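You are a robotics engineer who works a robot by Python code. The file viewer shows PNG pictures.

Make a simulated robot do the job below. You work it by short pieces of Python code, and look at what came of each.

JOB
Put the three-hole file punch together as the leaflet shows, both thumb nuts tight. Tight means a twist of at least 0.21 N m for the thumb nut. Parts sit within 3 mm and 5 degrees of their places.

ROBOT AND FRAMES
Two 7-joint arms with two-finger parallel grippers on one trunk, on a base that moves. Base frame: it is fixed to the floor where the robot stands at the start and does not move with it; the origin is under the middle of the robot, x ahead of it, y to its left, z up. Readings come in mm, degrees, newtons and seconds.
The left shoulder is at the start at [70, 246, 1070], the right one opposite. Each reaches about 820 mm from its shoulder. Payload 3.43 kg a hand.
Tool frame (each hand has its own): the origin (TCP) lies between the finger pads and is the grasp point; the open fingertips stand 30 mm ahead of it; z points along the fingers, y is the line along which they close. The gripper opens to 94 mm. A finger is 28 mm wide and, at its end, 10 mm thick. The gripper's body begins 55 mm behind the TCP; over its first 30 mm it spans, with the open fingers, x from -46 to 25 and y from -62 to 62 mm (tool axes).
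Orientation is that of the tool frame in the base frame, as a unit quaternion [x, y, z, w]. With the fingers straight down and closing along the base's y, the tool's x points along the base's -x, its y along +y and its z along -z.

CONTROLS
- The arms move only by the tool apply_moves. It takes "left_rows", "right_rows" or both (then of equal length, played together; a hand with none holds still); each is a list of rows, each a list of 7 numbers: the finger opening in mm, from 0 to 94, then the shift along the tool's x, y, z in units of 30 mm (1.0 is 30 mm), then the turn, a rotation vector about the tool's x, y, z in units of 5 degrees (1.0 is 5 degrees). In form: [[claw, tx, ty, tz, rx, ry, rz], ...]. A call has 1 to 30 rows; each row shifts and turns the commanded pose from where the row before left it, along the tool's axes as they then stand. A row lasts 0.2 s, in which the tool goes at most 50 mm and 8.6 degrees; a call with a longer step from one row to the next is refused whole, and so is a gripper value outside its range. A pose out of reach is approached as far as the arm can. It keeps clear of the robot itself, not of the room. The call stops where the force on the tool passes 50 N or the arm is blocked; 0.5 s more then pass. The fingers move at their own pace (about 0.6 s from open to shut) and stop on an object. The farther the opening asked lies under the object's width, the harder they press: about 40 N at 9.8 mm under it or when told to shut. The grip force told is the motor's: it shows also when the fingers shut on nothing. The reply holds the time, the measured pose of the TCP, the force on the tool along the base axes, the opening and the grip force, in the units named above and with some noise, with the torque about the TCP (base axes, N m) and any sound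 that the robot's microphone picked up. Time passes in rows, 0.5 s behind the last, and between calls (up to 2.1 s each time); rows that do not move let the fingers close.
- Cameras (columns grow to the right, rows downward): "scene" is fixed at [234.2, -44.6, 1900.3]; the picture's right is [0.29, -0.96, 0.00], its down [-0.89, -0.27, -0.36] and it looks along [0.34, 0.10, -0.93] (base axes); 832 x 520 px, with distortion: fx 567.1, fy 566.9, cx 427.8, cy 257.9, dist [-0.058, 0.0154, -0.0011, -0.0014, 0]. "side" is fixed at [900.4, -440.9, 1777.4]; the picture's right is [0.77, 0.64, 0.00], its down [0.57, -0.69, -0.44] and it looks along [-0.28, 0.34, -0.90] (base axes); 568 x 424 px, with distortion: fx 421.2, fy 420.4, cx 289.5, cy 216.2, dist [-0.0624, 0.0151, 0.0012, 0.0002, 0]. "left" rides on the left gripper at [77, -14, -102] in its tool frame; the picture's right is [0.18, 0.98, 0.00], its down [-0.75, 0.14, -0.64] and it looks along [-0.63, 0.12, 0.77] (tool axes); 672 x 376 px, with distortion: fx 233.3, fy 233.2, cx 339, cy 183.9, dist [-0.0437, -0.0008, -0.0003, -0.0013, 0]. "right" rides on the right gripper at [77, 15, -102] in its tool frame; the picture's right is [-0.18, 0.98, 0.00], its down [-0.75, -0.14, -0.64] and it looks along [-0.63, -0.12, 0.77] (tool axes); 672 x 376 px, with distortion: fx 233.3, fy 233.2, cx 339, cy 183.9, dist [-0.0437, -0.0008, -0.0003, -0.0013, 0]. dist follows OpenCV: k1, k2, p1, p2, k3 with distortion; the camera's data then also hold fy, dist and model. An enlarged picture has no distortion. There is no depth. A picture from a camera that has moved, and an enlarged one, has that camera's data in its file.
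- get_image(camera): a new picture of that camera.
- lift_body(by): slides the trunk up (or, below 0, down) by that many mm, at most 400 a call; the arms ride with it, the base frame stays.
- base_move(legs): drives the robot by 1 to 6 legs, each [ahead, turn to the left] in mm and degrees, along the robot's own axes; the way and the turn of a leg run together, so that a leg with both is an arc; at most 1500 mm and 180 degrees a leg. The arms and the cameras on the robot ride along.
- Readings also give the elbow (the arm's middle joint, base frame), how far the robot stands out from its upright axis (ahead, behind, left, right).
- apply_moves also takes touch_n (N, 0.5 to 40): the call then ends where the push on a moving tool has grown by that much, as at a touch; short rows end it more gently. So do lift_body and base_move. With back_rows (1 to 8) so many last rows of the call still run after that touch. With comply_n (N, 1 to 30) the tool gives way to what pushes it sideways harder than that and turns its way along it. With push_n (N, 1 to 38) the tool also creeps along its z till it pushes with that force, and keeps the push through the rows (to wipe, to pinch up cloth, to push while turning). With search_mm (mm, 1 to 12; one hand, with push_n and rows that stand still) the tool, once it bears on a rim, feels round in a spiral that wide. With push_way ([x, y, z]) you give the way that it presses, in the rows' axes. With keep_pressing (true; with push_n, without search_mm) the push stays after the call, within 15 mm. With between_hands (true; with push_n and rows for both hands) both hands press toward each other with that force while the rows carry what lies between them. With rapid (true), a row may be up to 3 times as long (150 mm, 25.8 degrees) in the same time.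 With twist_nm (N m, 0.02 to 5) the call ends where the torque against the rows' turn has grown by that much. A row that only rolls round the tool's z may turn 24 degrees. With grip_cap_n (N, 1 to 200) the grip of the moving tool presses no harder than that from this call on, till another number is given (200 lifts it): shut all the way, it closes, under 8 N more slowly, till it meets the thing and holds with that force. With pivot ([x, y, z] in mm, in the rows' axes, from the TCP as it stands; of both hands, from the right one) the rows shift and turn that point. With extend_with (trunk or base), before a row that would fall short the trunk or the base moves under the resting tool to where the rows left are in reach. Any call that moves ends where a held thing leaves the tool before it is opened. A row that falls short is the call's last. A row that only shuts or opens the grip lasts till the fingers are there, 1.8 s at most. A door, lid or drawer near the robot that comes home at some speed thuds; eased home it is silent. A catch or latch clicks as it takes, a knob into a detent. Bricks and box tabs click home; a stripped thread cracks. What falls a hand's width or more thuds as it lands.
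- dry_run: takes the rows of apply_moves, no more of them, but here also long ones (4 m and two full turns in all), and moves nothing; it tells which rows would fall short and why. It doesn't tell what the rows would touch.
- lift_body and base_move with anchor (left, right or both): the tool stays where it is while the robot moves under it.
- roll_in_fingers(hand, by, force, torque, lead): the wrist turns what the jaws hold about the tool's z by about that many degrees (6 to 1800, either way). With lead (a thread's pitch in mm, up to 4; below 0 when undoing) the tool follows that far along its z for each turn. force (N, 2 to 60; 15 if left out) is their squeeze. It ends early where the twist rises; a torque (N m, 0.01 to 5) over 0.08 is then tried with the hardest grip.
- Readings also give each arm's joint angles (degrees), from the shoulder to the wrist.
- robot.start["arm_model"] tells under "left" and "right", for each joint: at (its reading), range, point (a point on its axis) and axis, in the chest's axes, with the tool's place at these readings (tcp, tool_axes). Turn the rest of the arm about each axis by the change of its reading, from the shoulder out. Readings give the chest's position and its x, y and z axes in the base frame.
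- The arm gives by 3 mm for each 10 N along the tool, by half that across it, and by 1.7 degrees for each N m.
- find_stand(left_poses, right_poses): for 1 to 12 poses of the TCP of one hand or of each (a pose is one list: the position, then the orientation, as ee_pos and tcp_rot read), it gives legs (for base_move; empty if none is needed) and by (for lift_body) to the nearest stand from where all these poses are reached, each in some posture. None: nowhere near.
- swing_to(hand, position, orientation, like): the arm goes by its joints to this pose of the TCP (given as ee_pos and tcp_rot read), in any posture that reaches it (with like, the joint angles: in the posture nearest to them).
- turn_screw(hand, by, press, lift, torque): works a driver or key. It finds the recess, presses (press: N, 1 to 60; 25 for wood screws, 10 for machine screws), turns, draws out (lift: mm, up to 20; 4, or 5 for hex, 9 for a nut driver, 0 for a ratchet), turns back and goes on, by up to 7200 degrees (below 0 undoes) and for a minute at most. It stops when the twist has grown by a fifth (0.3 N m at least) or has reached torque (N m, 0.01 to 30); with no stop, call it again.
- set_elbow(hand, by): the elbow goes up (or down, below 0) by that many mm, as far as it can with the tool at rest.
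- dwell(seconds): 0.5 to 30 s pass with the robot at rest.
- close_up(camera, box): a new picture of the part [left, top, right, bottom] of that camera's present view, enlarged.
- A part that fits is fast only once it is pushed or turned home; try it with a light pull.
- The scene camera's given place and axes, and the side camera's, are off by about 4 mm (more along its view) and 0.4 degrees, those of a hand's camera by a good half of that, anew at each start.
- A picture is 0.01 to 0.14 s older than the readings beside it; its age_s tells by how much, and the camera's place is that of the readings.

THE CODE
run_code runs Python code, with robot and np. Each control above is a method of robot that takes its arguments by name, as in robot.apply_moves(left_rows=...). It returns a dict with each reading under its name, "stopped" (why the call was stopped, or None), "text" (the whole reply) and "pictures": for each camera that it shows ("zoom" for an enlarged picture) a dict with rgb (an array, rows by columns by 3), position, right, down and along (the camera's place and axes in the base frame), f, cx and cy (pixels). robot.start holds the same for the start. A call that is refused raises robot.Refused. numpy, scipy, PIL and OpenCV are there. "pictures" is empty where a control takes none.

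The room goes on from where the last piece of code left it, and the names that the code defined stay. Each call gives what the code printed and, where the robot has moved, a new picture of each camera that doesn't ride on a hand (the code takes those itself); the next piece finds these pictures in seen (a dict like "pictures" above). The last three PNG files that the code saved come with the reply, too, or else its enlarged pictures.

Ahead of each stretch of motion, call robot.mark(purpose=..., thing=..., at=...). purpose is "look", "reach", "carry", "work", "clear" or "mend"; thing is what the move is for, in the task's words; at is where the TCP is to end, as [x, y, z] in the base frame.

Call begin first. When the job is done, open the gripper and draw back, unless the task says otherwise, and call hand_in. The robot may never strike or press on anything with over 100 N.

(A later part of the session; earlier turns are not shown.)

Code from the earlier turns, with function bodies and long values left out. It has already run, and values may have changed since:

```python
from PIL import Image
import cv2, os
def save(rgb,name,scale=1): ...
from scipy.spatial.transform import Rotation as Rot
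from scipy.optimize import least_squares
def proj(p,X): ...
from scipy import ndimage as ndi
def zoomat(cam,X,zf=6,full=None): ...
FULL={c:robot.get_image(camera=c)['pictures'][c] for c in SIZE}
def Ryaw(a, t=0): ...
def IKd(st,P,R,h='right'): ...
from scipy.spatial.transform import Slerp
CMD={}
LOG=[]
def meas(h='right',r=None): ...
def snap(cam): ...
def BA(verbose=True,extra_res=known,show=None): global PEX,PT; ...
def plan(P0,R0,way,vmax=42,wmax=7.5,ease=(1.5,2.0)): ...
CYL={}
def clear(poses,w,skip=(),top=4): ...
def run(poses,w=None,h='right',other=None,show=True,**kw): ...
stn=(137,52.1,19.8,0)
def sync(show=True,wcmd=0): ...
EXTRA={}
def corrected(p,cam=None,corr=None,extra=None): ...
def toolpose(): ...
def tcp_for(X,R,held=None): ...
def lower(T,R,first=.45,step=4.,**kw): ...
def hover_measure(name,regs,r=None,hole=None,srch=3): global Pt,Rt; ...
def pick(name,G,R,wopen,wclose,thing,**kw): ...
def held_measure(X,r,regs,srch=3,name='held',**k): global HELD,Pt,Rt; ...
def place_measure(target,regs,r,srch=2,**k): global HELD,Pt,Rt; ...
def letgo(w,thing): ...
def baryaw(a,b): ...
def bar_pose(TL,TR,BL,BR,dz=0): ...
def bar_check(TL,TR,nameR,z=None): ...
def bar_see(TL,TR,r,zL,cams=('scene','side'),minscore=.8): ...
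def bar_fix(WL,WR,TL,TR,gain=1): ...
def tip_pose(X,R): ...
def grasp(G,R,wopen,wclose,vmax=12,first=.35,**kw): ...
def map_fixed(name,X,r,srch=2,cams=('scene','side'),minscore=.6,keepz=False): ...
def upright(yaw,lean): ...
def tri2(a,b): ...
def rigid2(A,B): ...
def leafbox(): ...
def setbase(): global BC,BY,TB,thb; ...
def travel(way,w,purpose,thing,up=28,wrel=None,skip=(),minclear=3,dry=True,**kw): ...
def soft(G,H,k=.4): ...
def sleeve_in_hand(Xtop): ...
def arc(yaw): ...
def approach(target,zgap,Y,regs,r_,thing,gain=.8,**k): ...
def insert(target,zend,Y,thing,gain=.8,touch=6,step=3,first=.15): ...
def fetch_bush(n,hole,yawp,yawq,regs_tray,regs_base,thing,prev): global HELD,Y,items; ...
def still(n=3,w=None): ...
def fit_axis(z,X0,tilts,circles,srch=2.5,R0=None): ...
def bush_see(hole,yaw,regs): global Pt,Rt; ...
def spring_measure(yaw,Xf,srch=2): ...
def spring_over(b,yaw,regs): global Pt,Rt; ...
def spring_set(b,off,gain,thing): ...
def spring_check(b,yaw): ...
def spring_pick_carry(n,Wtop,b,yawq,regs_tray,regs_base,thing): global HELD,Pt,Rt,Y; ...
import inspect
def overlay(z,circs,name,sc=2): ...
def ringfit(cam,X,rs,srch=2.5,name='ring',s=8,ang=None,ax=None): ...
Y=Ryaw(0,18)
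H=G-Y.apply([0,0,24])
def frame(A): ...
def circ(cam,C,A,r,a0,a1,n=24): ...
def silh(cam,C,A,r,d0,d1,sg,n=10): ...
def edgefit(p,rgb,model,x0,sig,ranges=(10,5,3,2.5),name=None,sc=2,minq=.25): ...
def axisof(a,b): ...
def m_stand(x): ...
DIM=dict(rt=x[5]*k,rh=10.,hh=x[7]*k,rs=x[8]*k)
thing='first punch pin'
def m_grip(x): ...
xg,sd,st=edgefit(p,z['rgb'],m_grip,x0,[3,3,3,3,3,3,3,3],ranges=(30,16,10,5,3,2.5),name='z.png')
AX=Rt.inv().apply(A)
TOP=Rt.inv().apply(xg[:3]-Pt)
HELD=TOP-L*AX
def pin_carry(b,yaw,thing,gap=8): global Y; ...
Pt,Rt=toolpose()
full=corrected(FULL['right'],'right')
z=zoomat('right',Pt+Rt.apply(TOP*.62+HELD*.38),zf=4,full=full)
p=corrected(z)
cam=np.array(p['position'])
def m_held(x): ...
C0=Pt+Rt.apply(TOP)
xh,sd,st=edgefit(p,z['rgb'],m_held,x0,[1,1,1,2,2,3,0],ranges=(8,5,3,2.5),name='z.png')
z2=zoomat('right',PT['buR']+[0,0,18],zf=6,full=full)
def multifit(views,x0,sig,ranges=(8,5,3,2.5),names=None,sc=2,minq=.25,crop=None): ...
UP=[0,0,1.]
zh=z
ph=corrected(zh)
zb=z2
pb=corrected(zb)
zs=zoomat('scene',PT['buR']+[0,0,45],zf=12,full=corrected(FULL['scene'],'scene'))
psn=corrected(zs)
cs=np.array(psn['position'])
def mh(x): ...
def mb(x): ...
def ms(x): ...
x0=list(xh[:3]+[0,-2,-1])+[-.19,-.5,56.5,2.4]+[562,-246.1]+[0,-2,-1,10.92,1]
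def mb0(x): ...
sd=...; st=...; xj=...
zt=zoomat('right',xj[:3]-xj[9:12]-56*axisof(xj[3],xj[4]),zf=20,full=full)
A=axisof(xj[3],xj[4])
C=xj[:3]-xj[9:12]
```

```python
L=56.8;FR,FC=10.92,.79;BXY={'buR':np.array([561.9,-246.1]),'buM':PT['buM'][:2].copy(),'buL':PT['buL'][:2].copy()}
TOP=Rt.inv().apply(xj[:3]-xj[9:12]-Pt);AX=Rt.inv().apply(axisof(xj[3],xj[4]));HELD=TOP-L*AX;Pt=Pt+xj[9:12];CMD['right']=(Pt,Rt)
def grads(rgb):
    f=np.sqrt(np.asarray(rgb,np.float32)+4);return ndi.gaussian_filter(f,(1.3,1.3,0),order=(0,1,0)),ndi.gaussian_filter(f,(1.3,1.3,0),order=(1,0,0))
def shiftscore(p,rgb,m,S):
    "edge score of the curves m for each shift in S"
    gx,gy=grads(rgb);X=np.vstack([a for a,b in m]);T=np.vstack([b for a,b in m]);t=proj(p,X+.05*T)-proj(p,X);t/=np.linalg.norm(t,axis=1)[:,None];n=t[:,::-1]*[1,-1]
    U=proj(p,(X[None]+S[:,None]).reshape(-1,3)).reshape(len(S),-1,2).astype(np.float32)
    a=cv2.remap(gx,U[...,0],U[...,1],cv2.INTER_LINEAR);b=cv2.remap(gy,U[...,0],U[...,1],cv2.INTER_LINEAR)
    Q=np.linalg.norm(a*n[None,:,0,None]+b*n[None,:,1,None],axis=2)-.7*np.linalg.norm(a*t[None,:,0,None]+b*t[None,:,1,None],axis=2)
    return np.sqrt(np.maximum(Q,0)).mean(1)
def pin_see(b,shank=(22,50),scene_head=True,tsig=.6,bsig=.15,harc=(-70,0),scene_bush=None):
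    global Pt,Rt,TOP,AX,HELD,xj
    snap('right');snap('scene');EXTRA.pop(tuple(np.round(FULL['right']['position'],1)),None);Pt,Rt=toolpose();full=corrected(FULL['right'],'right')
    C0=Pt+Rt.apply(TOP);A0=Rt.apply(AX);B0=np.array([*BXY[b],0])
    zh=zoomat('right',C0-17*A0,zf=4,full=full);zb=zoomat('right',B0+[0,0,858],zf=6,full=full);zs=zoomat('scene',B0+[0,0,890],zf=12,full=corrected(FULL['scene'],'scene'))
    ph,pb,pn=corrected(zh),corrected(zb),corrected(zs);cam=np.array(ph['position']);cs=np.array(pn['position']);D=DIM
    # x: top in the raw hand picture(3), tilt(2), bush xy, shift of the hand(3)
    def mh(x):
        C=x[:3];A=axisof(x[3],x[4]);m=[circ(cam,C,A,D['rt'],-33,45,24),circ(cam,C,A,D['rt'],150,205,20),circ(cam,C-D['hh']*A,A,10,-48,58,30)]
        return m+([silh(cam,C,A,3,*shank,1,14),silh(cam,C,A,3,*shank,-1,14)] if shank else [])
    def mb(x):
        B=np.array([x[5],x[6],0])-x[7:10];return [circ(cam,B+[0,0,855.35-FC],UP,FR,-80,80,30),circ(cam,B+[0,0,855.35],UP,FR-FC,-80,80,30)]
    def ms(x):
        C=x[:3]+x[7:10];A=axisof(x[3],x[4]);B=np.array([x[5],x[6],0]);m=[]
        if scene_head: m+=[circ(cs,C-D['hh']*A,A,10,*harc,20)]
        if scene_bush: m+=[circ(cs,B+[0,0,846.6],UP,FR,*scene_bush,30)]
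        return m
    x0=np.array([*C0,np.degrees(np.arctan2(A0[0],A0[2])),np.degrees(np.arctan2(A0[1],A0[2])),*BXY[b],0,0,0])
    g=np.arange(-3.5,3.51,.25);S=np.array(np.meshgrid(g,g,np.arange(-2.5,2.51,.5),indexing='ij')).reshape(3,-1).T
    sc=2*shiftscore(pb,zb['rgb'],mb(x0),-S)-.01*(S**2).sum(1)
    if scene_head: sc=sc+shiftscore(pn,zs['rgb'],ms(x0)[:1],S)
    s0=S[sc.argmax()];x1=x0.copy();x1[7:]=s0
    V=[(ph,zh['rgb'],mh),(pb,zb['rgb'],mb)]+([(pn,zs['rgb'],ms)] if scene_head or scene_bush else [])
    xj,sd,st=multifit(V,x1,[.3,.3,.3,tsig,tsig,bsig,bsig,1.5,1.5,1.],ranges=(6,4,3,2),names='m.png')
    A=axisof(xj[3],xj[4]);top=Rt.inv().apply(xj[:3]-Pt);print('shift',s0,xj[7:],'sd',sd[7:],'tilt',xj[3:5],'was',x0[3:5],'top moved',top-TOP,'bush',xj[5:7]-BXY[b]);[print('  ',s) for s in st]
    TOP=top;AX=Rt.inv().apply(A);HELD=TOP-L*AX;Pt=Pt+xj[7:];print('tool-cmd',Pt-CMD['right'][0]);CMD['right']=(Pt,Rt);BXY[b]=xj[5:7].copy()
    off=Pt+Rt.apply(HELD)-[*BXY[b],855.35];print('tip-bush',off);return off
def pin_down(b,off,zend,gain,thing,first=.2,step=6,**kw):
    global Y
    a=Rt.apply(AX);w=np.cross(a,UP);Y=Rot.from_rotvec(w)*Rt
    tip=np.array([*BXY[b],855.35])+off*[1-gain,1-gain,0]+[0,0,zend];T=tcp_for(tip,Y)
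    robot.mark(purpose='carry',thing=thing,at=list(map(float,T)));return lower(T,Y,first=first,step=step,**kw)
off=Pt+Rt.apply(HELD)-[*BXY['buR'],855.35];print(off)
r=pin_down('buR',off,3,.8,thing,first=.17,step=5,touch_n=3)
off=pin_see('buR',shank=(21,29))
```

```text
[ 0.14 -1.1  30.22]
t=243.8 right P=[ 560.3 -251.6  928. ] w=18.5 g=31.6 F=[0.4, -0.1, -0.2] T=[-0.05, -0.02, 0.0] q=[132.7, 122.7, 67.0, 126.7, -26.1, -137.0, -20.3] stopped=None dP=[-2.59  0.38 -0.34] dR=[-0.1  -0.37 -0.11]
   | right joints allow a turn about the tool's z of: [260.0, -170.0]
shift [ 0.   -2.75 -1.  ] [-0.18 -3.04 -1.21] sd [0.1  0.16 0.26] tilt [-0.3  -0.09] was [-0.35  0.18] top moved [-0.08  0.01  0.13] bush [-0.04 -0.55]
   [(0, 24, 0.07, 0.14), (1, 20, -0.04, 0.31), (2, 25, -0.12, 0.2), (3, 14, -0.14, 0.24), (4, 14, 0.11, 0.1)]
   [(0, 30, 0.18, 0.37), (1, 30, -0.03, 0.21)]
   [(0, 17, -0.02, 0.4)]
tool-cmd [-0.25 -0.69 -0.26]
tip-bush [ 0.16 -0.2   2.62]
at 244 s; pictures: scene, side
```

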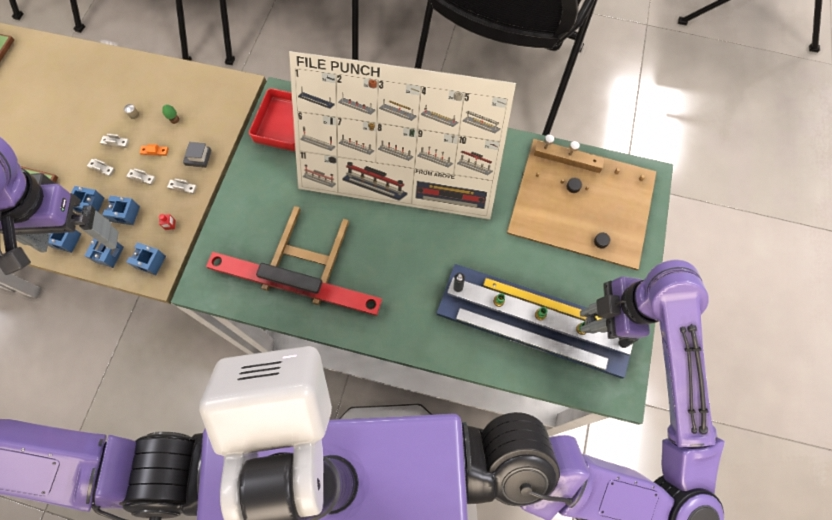

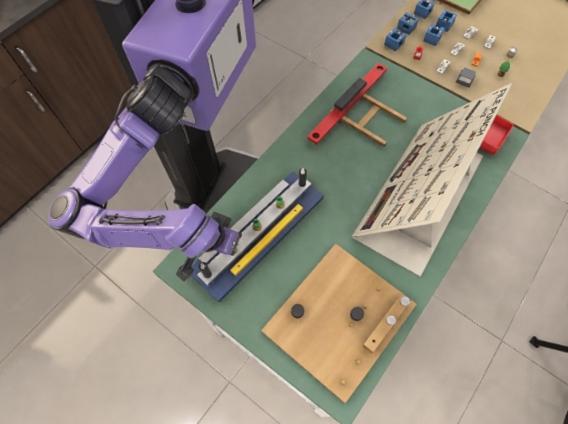

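```python
import os;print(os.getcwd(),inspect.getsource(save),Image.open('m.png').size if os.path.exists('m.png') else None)
im=np.array(Image.open('m.png'));save(cv2.resize(im,None,fx=.5,fy=.5,interpolation=cv2.INTER_AREA),'m2.png')
z=zoomat('right',[*BXY['buR'],885],zf=3.5,full=corrected(FULL['right'],'right'));save(z['rgb'],'z.png',2)
```

```text
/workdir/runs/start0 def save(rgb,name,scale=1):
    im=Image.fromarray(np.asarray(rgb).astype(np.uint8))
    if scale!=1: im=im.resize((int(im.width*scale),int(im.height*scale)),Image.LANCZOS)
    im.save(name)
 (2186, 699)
at 244 s; pictures: m2.png, z.png
```

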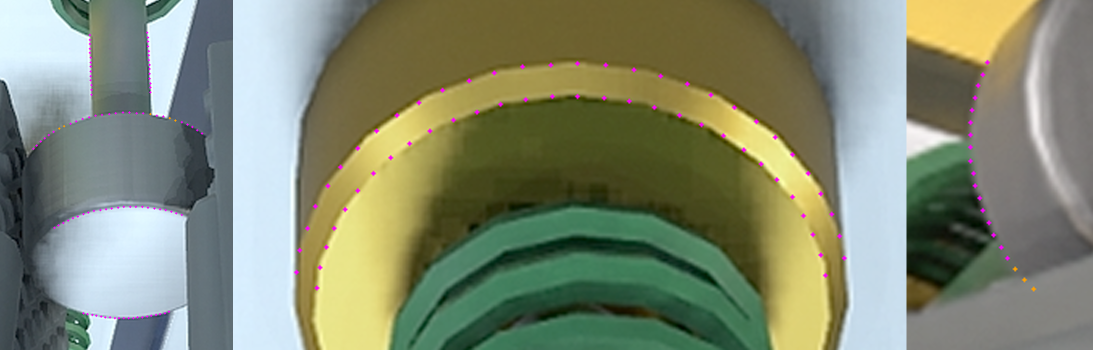

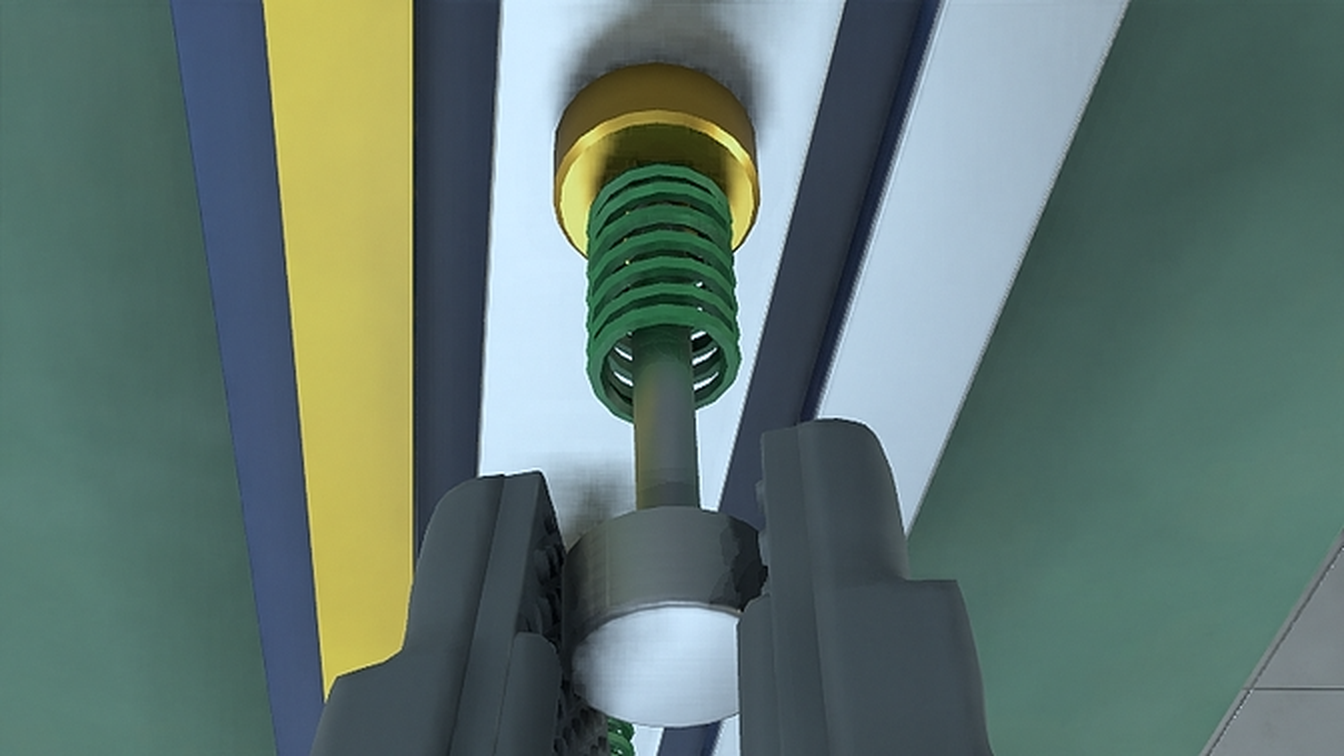

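```python
off=off+[0,-.3,0];print(clear([(Pt-[0,0,29],Rt)],19))
r=pin_down('buR',off,-26.5,.8,thing,first=.08,step=3,touch_n=4)
print('tip z over bush top',(meas()[0]+meas()[1].apply(HELD))[2]-855.35)
snap('right');z=zoomat('right',[*BXY['buR'],872],zf=3.5,full=corrected(FULL['right'],'right'));save(z['rgb'],'z.png',2)
```

```text
[('sgR', 1.6, 0), ('buR', 10.7, 0), ('plate', 19.2, 0), ('postR', 32.8, 0)]
t=246.8 right P=[ 561.7 -251.1  902.7] w=18.5 g=31.8 F=[0.3, 0.0, 0.2] T=[0.0, -0.04, -0.02] q=[134.1, 125.0, 62.1, 126.9, -31.7, -134.8, -23.6] stopped=stopped in row 11 (right hand): the force on the tool changed by as much as was asked; the commanded pose now lies on the row's line, as far along as the tool got dP=[-1.18  1.37  3.74] dR=[ 0.1   0.15 -0.03]
   | right joints allow a turn about the tool's z of: [270.0, -170.0] | stopped in row 11 (right hand): the force on the tool changed by as much as was asked; the commanded pose now lies on the row's line, as far along as the tool got
tip z over bush top -22.745446439507987
at 247 s; pictures: scene, side, z.png
```

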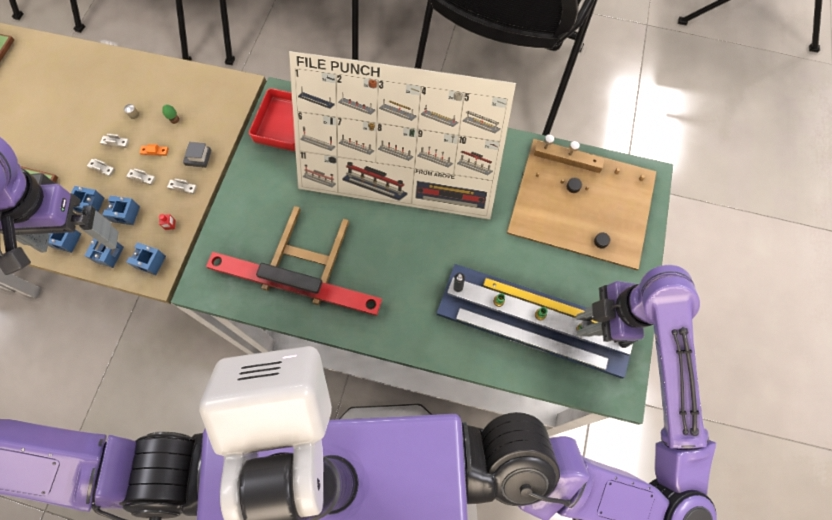

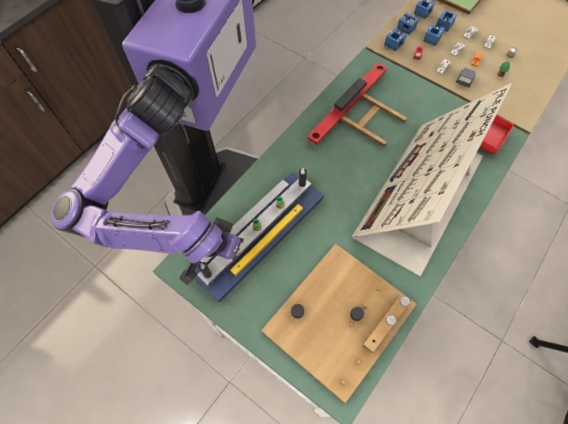

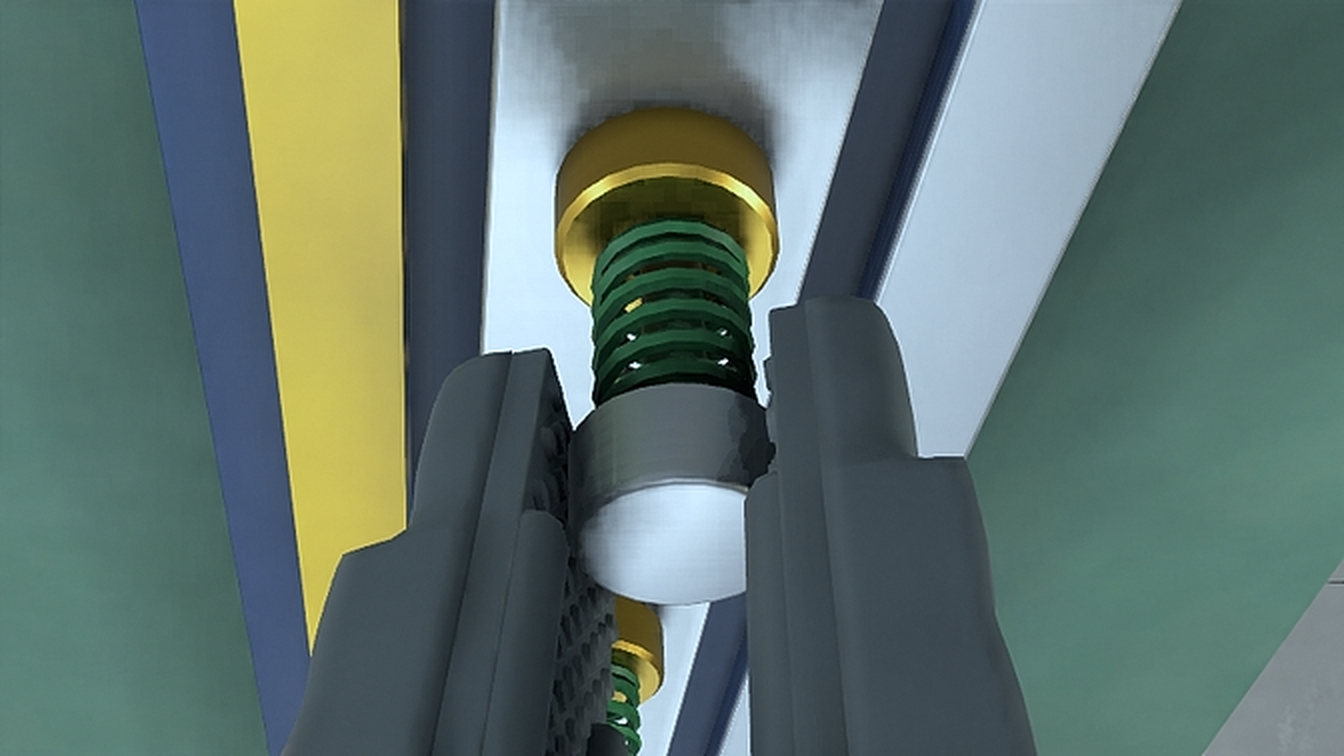

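```python
def pin_rest(b):
    "height of the released pin's head over the bush, from the hand camera"
    snap('right');P,R=toolpose();full=corrected(FULL['right'],'right');B0=np.array([*BXY[b],0])
    zh=zoomat('right',B0+[0,0,872],zf=3.5,full=full);ph=corrected(zh);cam=np.array(ph['position']);D=DIM
    def mb(x):
        B=B0-x[:3];return [circ(cam,B+[0,0,855.35-FC],UP,FR,-80,80,30),circ(cam,B+[0,0,855.35],UP,FR-FC,-80,80,30)]
    def mh(x):
        C=B0-x[:3]+[x[3],x[4],x[5]];return [circ(cam,C,UP,D['rt'],-60,60,24),circ(cam,C,UP,D['rt'],135,225,20),circ(cam,C-[0,0,D['hh']],UP,10,-70,70,30)]
    g=np.arange(-4,4.01,.2);S=np.array(np.meshgrid(g,g,[0.],indexing='ij')).reshape(3,-1).T;x=np.array([0,0,0,0,0,887.])
    x[:3]=S[shiftscore(ph,zh['rgb'],mb(x),-S).argmax()]
    S=np.array(np.meshgrid(np.arange(-1,1.1,.25),[0.],np.arange(-4,4.01,.2),indexing='ij')).reshape(3,-1).T;x[3:]+=S[shiftscore(ph,zh['rgb'],mh(x),S).argmax()]
    x,sd,st=multifit([(ph,zh['rgb'],lambda x:mb(x)+mh(x))],x,[2,2,1,.5,.1,3],ranges=(4,3,2),names='m.png');print('head',x[3:],'shift',x[:3],st);return x[5]
letgo(34,thing);zt=pin_rest('buR')
z=zoomat('right',[*BXY['buR'],872],zf=4.5,full=corrected(FULL['right'],'right'));save(z['rgb'],'z.png',2)
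```

```text
t=247.3 right P=[ 561.8 -251.   902.5] w=34.5 g=0.0 F=[0.3, -0.2, -0.4] T=[0.01, 0.0, 0.02] q=[134.1, 125.0, 62.1, 126.9, -31.7, -134.8, -23.6] stopped=None dP=[ 0.1  0.1 -0.2] dR=[0. 0. 0.]
   | left_mean force: [-0.12, -0.14, -0.09] | right_mean force: [0.31, -0.2, 0.22] | right joints allow a turn about the tool's z of: [270.0, -170.0]
head [ -0.17   0.06 889.6 ] shift [ 0.4  -1.09  0.18] [[(0, 28, 0.19, 0.27), (1, 30, -0.09, 0.33), (2, 24, 0.1, 0.22), (3, 20, -0.01, 0.38), (4, 28, -0.13, 0.23)]]
at 247 s; pictures: scene, side, m.png, z.png
```

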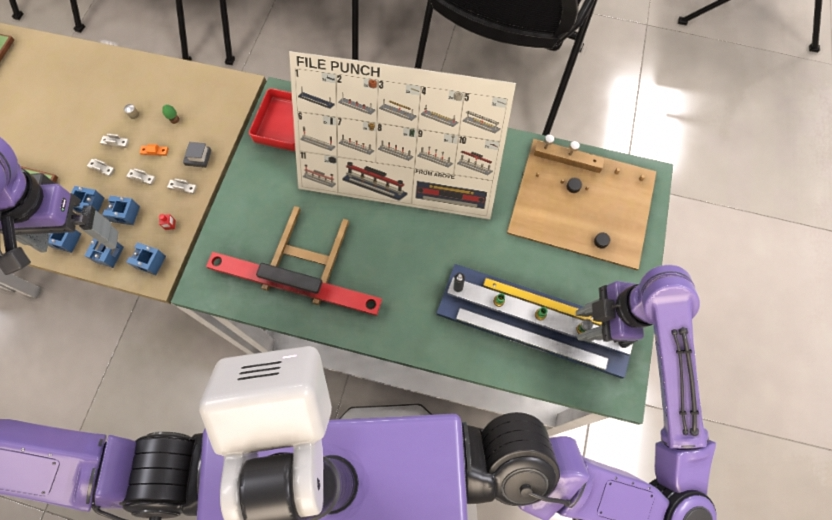

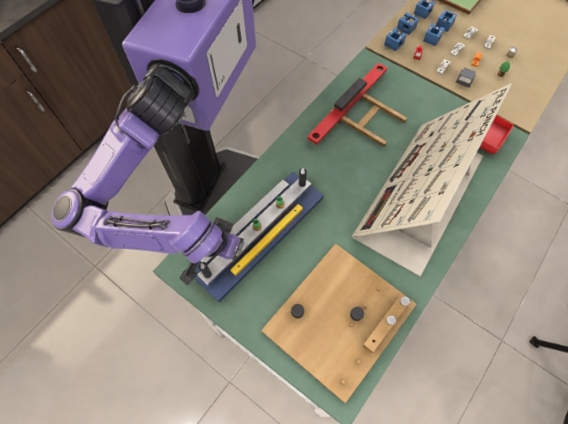

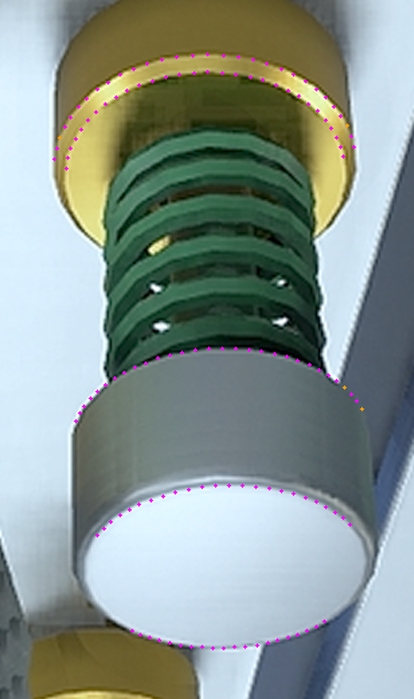

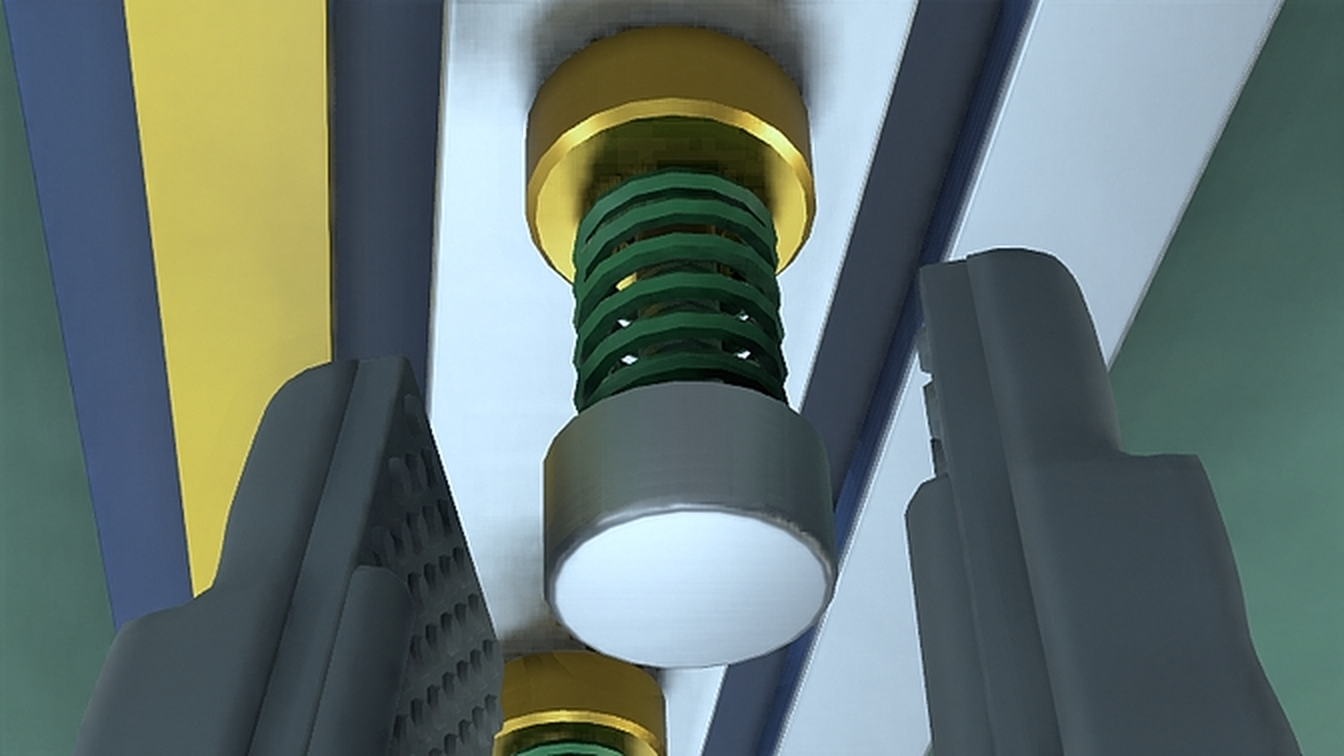

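```python
CYL['sgR']=(PT['buR']*[1,1,0]+[0,0,889.6],10)
def pin_hover(n,thing,yaw=0):
    global Y,H,Pt,Rt,xs,cam
    Y=Ryaw(yaw,18);C=PT[n]-[0,0,5]+[0,1.8,0];G=C-Y.apply([0,0,21]);H=G-Y.apply([0,0,24]);P0,R0=CMD['right'];print('wrist',round(IKd(stn,G,Y)))
    mid=Slerp([0,1],Rot.concatenate([R0,Y]))
    travel([(P0*.8+H*.2+[0,0,55],mid(.25),45),(H+[-30,-2,26],Y,25),(H,Y)],34,'reach',thing,up=34,ease=(1.5,3),wmax=8.2)
    snap('right');Pt,Rt=toolpose();z=zoomat('right',PT[n]-[0,0,15],zf=6,full=corrected(FULL['right'],'right'));p=corrected(z);cam=np.array(p['position']);D=DIM
    def m(x):
        C=x[:3];A=axisof(x[3],x[4]);return [circ(cam,C,A,D['rt'],-75,75,30),circ(cam,C,A,D['rt'],125,235,24),circ(cam,C-D['hh']*A,A,10,-75,75,30),silh(cam,C,A,10,2,8,1),silh(cam,C,A,10,2,8,-1),silh(cam,C,A,3,20,33,1),silh(cam,C,A,3,20,33,-1),circ(cam,C+[x[5],x[6],-35.65],UP,3.59,-100,85,30)]
    x0=np.array([*PT[n],3.5,-2.3,-2.3,1.9]);g=np.arange(-4,4.01,.25);S=np.array(np.meshgrid(g,g,[-1.,0,1],indexing='ij')).reshape(3,-1).T
    x0[:3]+=S[shiftscore(p,z['rgb'],m(x0)[:5],S).argmax()]
    xs,sd,st=multifit([(p,z['rgb'],m)],x0,[3,3,3,3,3,2,2],ranges=(10,5,3,2.5),names='m.png');print(xs,st)
thing='second punch pin';pin_hover('pin2',thing)
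```

```text
wrist 594
17 rows [('sgR', 6.0, 0), ('pin2', 10.8, 16), ('pin1', 19.1, 16)]
t=251.4 right P=[ 931.9 -148.5  901.1] w=34.5 g=0.1 F=[-0.2, -0.2, -0.3] T=[-0.03, 0.0, 0.02] q=[109.4, 42.2, 50.5, 51.5, -48.7, -74.1, 44.4] stopped=None dP=[ 0.59 -0.58 -1.52] dR=[0.06 0.05 0.36]
   | right joints allow a turn about the tool's z of: [160.0, -220.0]
[ 945.64 -148.65  865.44    3.2    -3.46   -2.09    2.65] [[(0, 30, 0.08, 0.47), (1, 24, -0.03, 0.17), (2, 29, -0.03, 0.21), (3, 10, 0.16, 0.16), (4, 10, -0.0, 0.1), (5, 10, -0.14, 0.18), (6, 10, 0.09, 0.16), (7, 30, 0.01, 0.11)]]
at 251 s; pictures: scene, side, m.png
```

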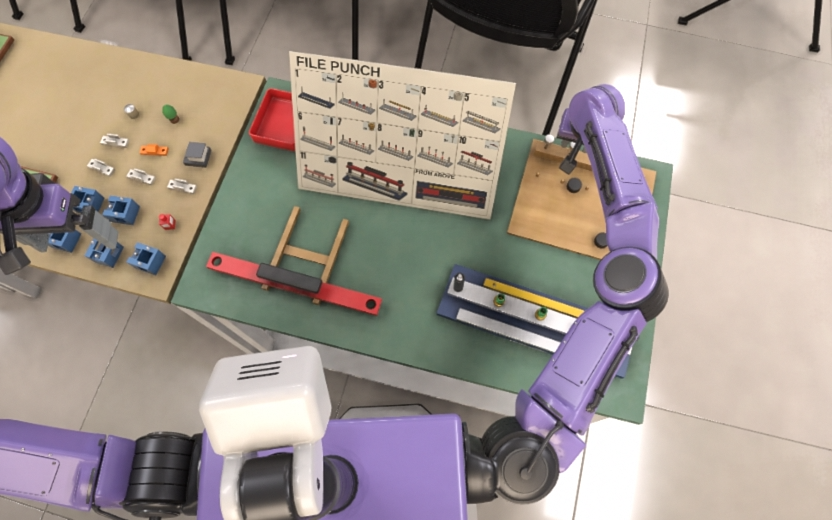

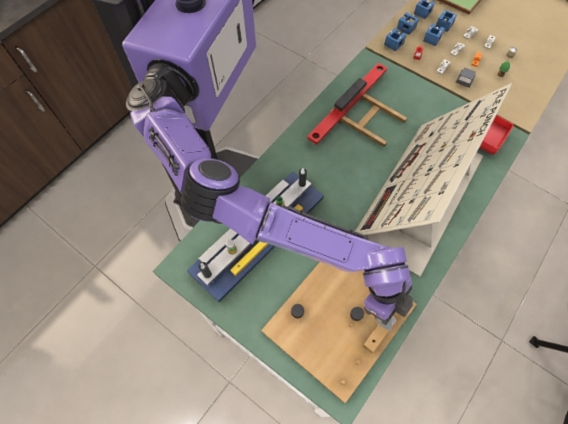

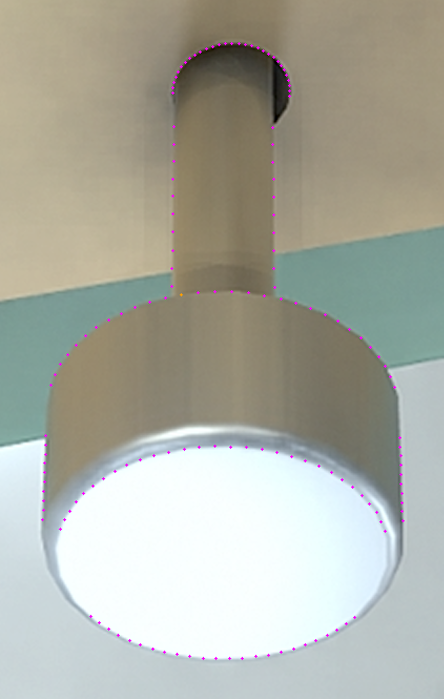

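```python
def bush_map(b):
    snap('scene');zs=zoomat('scene',PT[b],zf=12,full=corrected(FULL['scene'],'scene'));pn=corrected(zs);cs=np.array(pn['position'])
    m=lambda x:[circ(cs,np.array([x[0],x[1],846.6]),UP,FR,-85,85,40)]
    x,sd,st=multifit([(pn,zs['rgb'],m)],BXY[b],[1,1],ranges=(6,3,2));print(b,x,'d',x-BXY[b],st);BXY[b]=x
bush_map('buM');bush_map('buL')
def pin_grip(n,thing):
    global Pt,Rt,AX,TOP,HELD,xg
    C=xs[:3]+[-.3,xs[6]-.3,-5];G=C-Y.apply([0,0,21]);CMD['right']=(Pt,Rt);T=soft(G,H)
    robot.mark(purpose='reach',thing=thing,at=list(map(float,G)))
    ps=plan(*CMD['right'],[(T,Y)],vmax=9,ease=(1,1.5));r=run(ps+[ps[-1]]*3,[34]*(len(ps)+1)+[7]*2);assert 17<r['right_width']<21
    snap('right');Pt,Rt=toolpose();z=zoomat('right',PT[n]-[0,0,15],zf=5,full=corrected(FULL['right'],'right'));p=corrected(z);cam=np.array(p['position']);D=DIM
    def m(x):
        C=x[:3];A=axisof(x[3],x[4]);return [circ(cam,C,A,D['rt'],-33,45,24),circ(cam,C,A,D['rt'],150,205,20),circ(cam,C-D['hh']*A,A,10,-48,58,30),silh(cam,C,A,3,21,33,1),silh(cam,C,A,3,21,33,-1)]
    t=Rt.inv().apply(xs[:3]-Pt);t[1]=-.35;x0=np.array([*(Pt+Rt.apply(t)),xs[3],-1.]);g=np.arange(-4,4.01,.25);S=np.array(np.meshgrid(g,[-.5,0,.5],g,indexing='ij')).reshape(3,-1).T
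    x0[:3]+=S[(shiftscore(p,z['rgb'],m(x0)[:3],S)-.005*(S**2).sum(1)).argmax()]
    xg,sd,st=multifit([(p,z['rgb'],m)],x0,[2,2,2,2,3],ranges=(14,8,5,3,2.5),names='m.png');print(xg,sd,st)
    A=axisof(xg[3],xg[4]);AX=Rt.inv().apply(A);TOP=Rt.inv().apply(xg[:3]-Pt);HELD=TOP-L*AX;print('AX',AX,'TOP',TOP,'tip',HELD);CMD['right']=(Pt,Rt);del CYL[n]
pin_grip('pin2',thing)
```

```text
buM [ 566.4  -163.58] d [ 0.21 -0.1 ] [[(0, 40, 0.01, 0.18)]]
buL [570.04 -80.67] d [ 0.1  -0.04] [[(0, 40, -0.05, 0.42)]]
t=253.2 right P=[ 938.9 -144.9  879.8] w=18.0 g=40.5 F=[0.0, -0.4, 1.0] T=[-0.03, -0.03, 0.0] q=[106.0, 39.9, 50.2, 47.9, -48.3, -71.6, 43.1] stopped=None dP=[-0.11  1.45 -0.61] dR=[-0.3  -0.17 -0.28]
   | left_mean force: [0.04, 0.04, -0.23] | right_mean force: [-0.29, 0.17, -0.11] | right joints allow a turn about the tool's z of: [140.0, -220.0]
[ 945.21 -146.31  866.36    3.03   -0.56] [0.12 0.03 0.1  0.09 0.06] [[(0, 24, -0.01, 0.23), (1, 20, 0.0, 0.16), (2, 28, 0.03, 0.22), (3, 9, -0.15, 0.27), (4, 10, 0.09, 0.23)]]
AX [-0.36 -0.01 -0.93] TOP [-2.19 -0.21 16.15] tip [18.2   0.46 69.16]
at 253 s; pictures: scene, side, m.png
```

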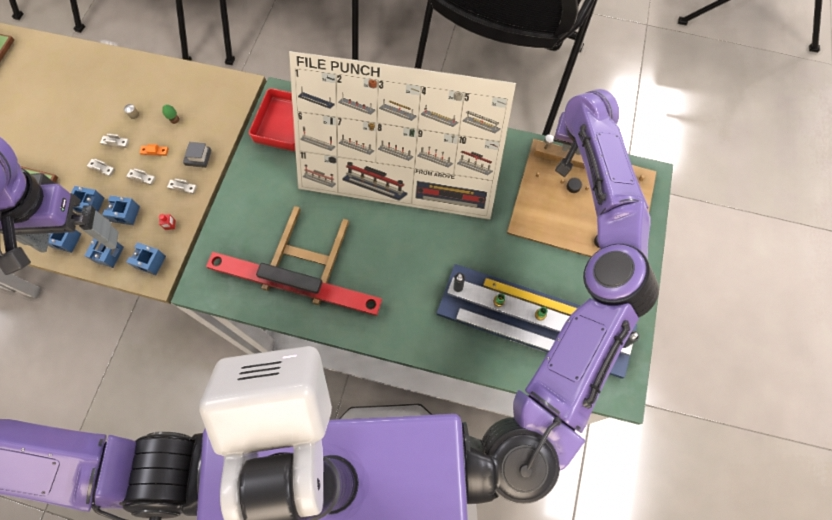

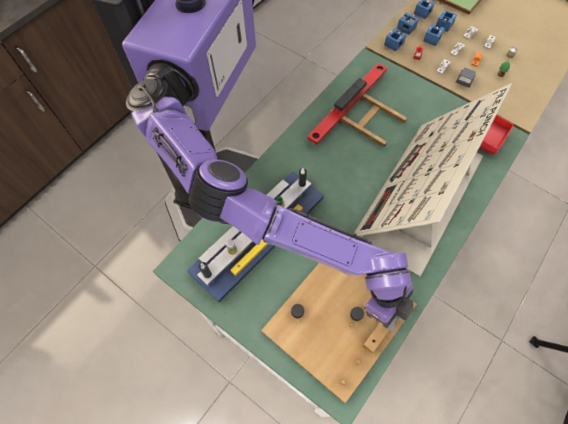

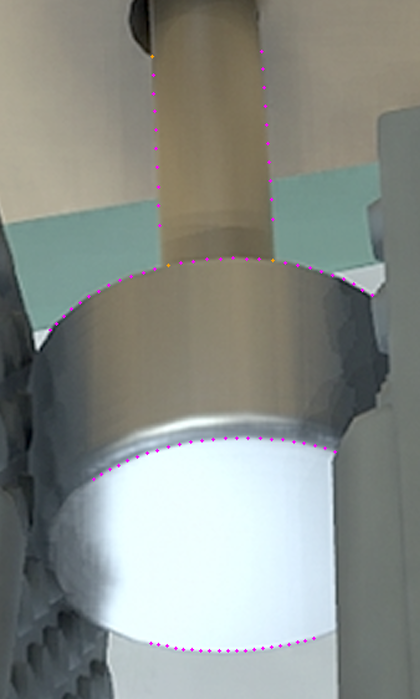

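```python
_save0=globals().get('_save0',save)
def save(rgb,name,scale=1):
    w=np.asarray(rgb).shape[1]*scale;_save0(rgb,name,scale*min(1,1500/w))
PT['buM'][:2]=BXY['buM'];PT['buL'][:2]=BXY['buL']
pin_carry('buM',106,thing)
off=pin_see('buM',harc=(-80,-18),bsig=.04)
zs=zoomat('scene',Pt+Rt.apply(HELD*.6+TOP*.4),zf=10,full=corrected(FULL['scene'],'scene'));A=Rt.apply(AX);C=Pt+Rt.apply(TOP)
overlay(zs,[(C,9.2,A,(255,0,255)),(C-10*A,10,A,(255,0,255)),(C-L*A,2.4,A,(255,255,0))],'zs.png',1.5);
```

```text
22 [('pin1', 18.6, 0), ('block', 21.6, 0), ('board', 43.6, 0), ('sgM', 45.6, 21)] tip z [812. 817. 823. 830. 838. 854. 868. 874. 881. 887. 893. 897. 900. 902. 904. 904. 903. 902. 901. 900. 889. 884.] wrist 316
t=258.2 right P=[ 568.6 -171.7  955. ] w=18.0 g=39.7 F=[-0.4, -0.3, -1.1] T=[-0.01, 0.0, 0.01] q=[137.5, 110.1, 60.8, 130.8, -28.5, -125.2, -12.7] stopped=None dP=[ 0.4  -0.47 -0.58] dR=[-0.12 -0.13  0.23]
   | right joints allow a turn about the tool's z of: [200.0, -190.0]
shift [ 0.25 -1.75  0.  ] [ 0.12 -1.4  -0.61] sd [0.1  0.13 0.23] tilt [-0.1  -0.09] was [-0.09  0.1 ] top moved [ 0.32  0.02 -0.24] bush [-0.17 -0.07]
   [(0, 24, 0.12, 0.14), (1, 20, -0.04, 0.27), (2, 29, -0.14, 0.37), (3, 13, -0.01, 0.14), (4, 14, 0.02, 0.21)]
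   [(0, 30, 0.27, 0.43), (1, 29, -0.04, 0.25)]
   [(0, 19, -0.03, 0.31)]
tool-cmd [ 1.07 -1.32 -0.  ]
tip-bush [ 1.43 -1.57 29.24]
at 258 s; pictures: scene, side, m.png, zs.png
```

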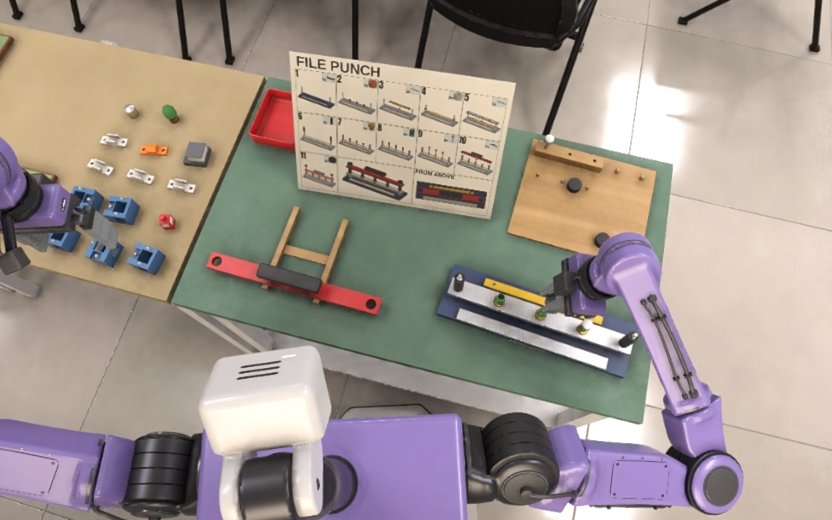

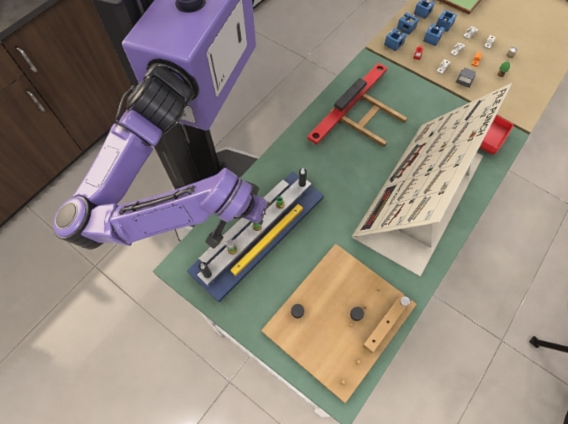

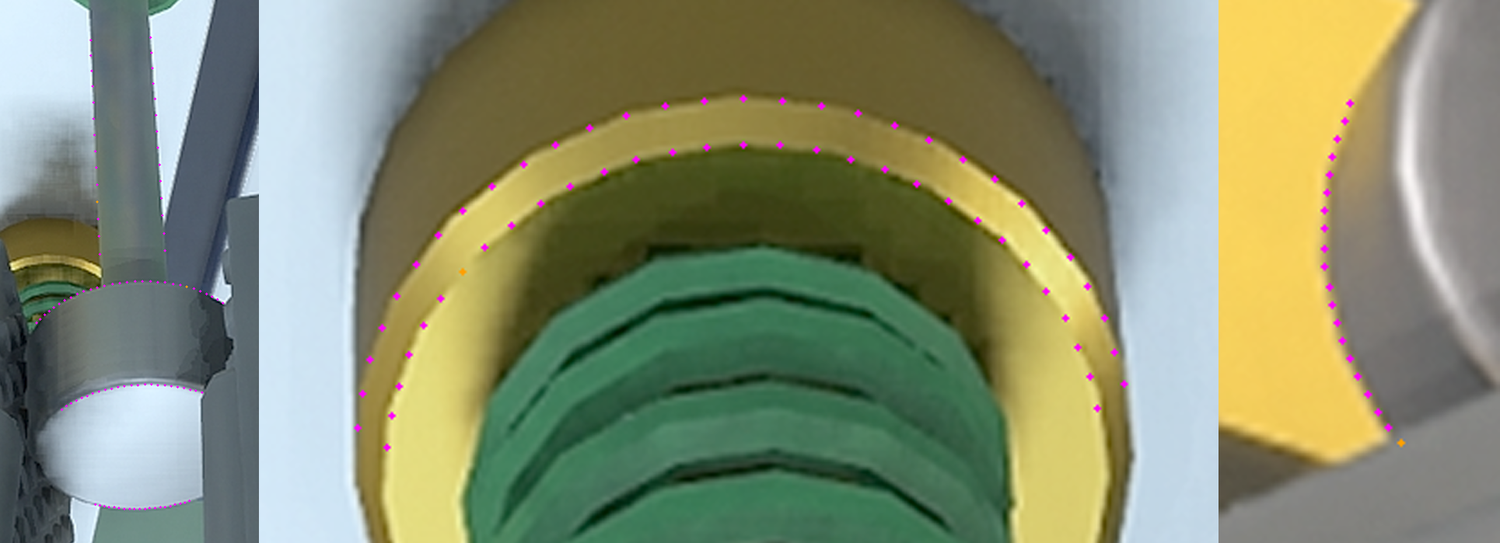

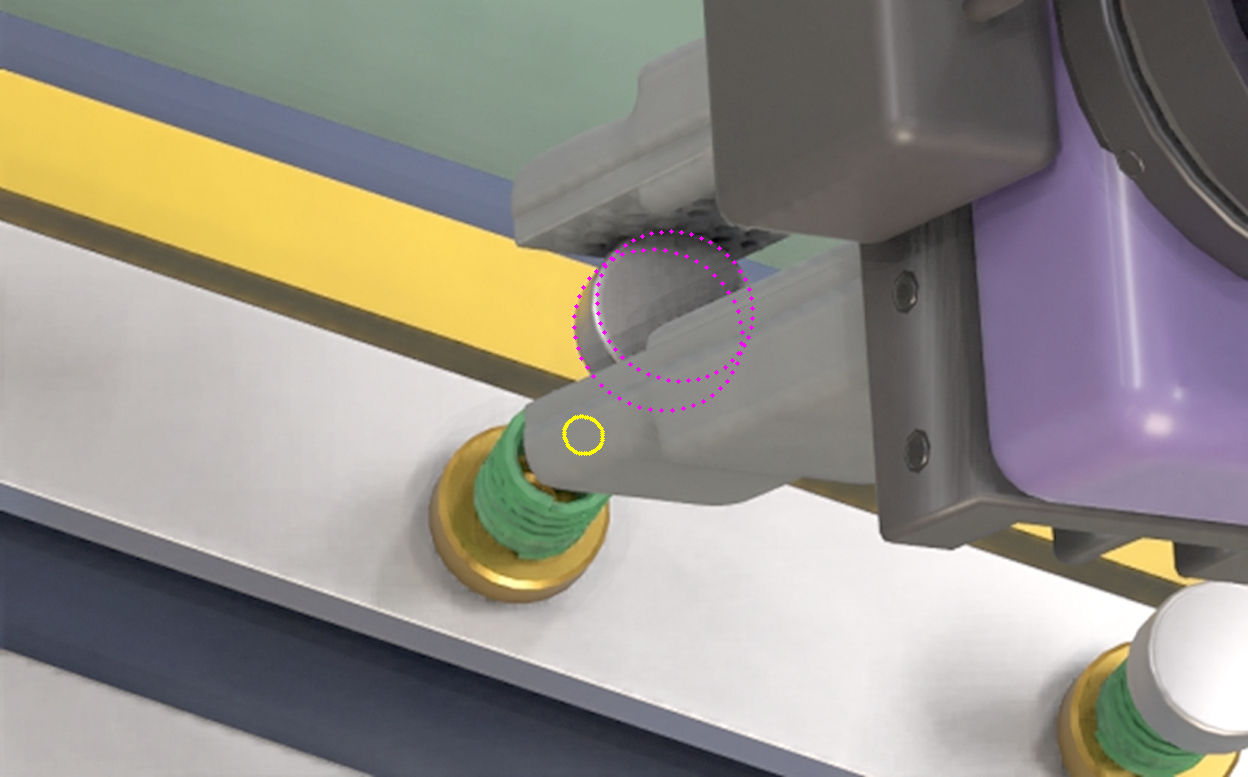

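```python
r=pin_down('buM',off,3,.75,thing,first=.15,step=5,touch_n=3)
off=pin_see('buM',shank=(21,28),harc=(-80,-22),bsig=.04,tsig=.2)
```

```text
t=260.0 right P=[ 568.5 -170.   928.5] w=18.0 g=40.2 F=[-0.1, -0.8, -0.3] T=[0.02, 0.03, 0.02] q=[137.3, 112.3, 56.4, 131.8, -34.7, -121.5, -16.6] stopped=None dP=[ 0.18  1.26 -0.85] dR=[0.21 0.01 0.26]
   | right joints allow a turn about the tool's z of: [200.0, -190.0]
shift [ 0.75 -1.   -0.5 ] [ 0.59 -1.06 -0.34] sd [0.04 0.11 0.16] tilt [-0.08 -0.22] was [-0.11 -0.08] top moved [ 0.02  0.02 -0.06] bush [-0.02 -0.03]
   [(0, 24, 0.14, 0.14), (1, 20, -0.05, 0.42), (2, 28, -0.17, 0.14), (3, 14, -0.05, 0.08), (4, 14, 0.07, 0.06)]
   [(0, 30, 0.28, 0.45), (1, 29, -0.05, 0.27)]
   [(0, 19, -0.0, 0.28)]
tool-cmd [ 0.49  0.41 -0.71]
tip-bush [0.96 0.25 2.35]
at 260 s; pictures: scene, side, m.png
```

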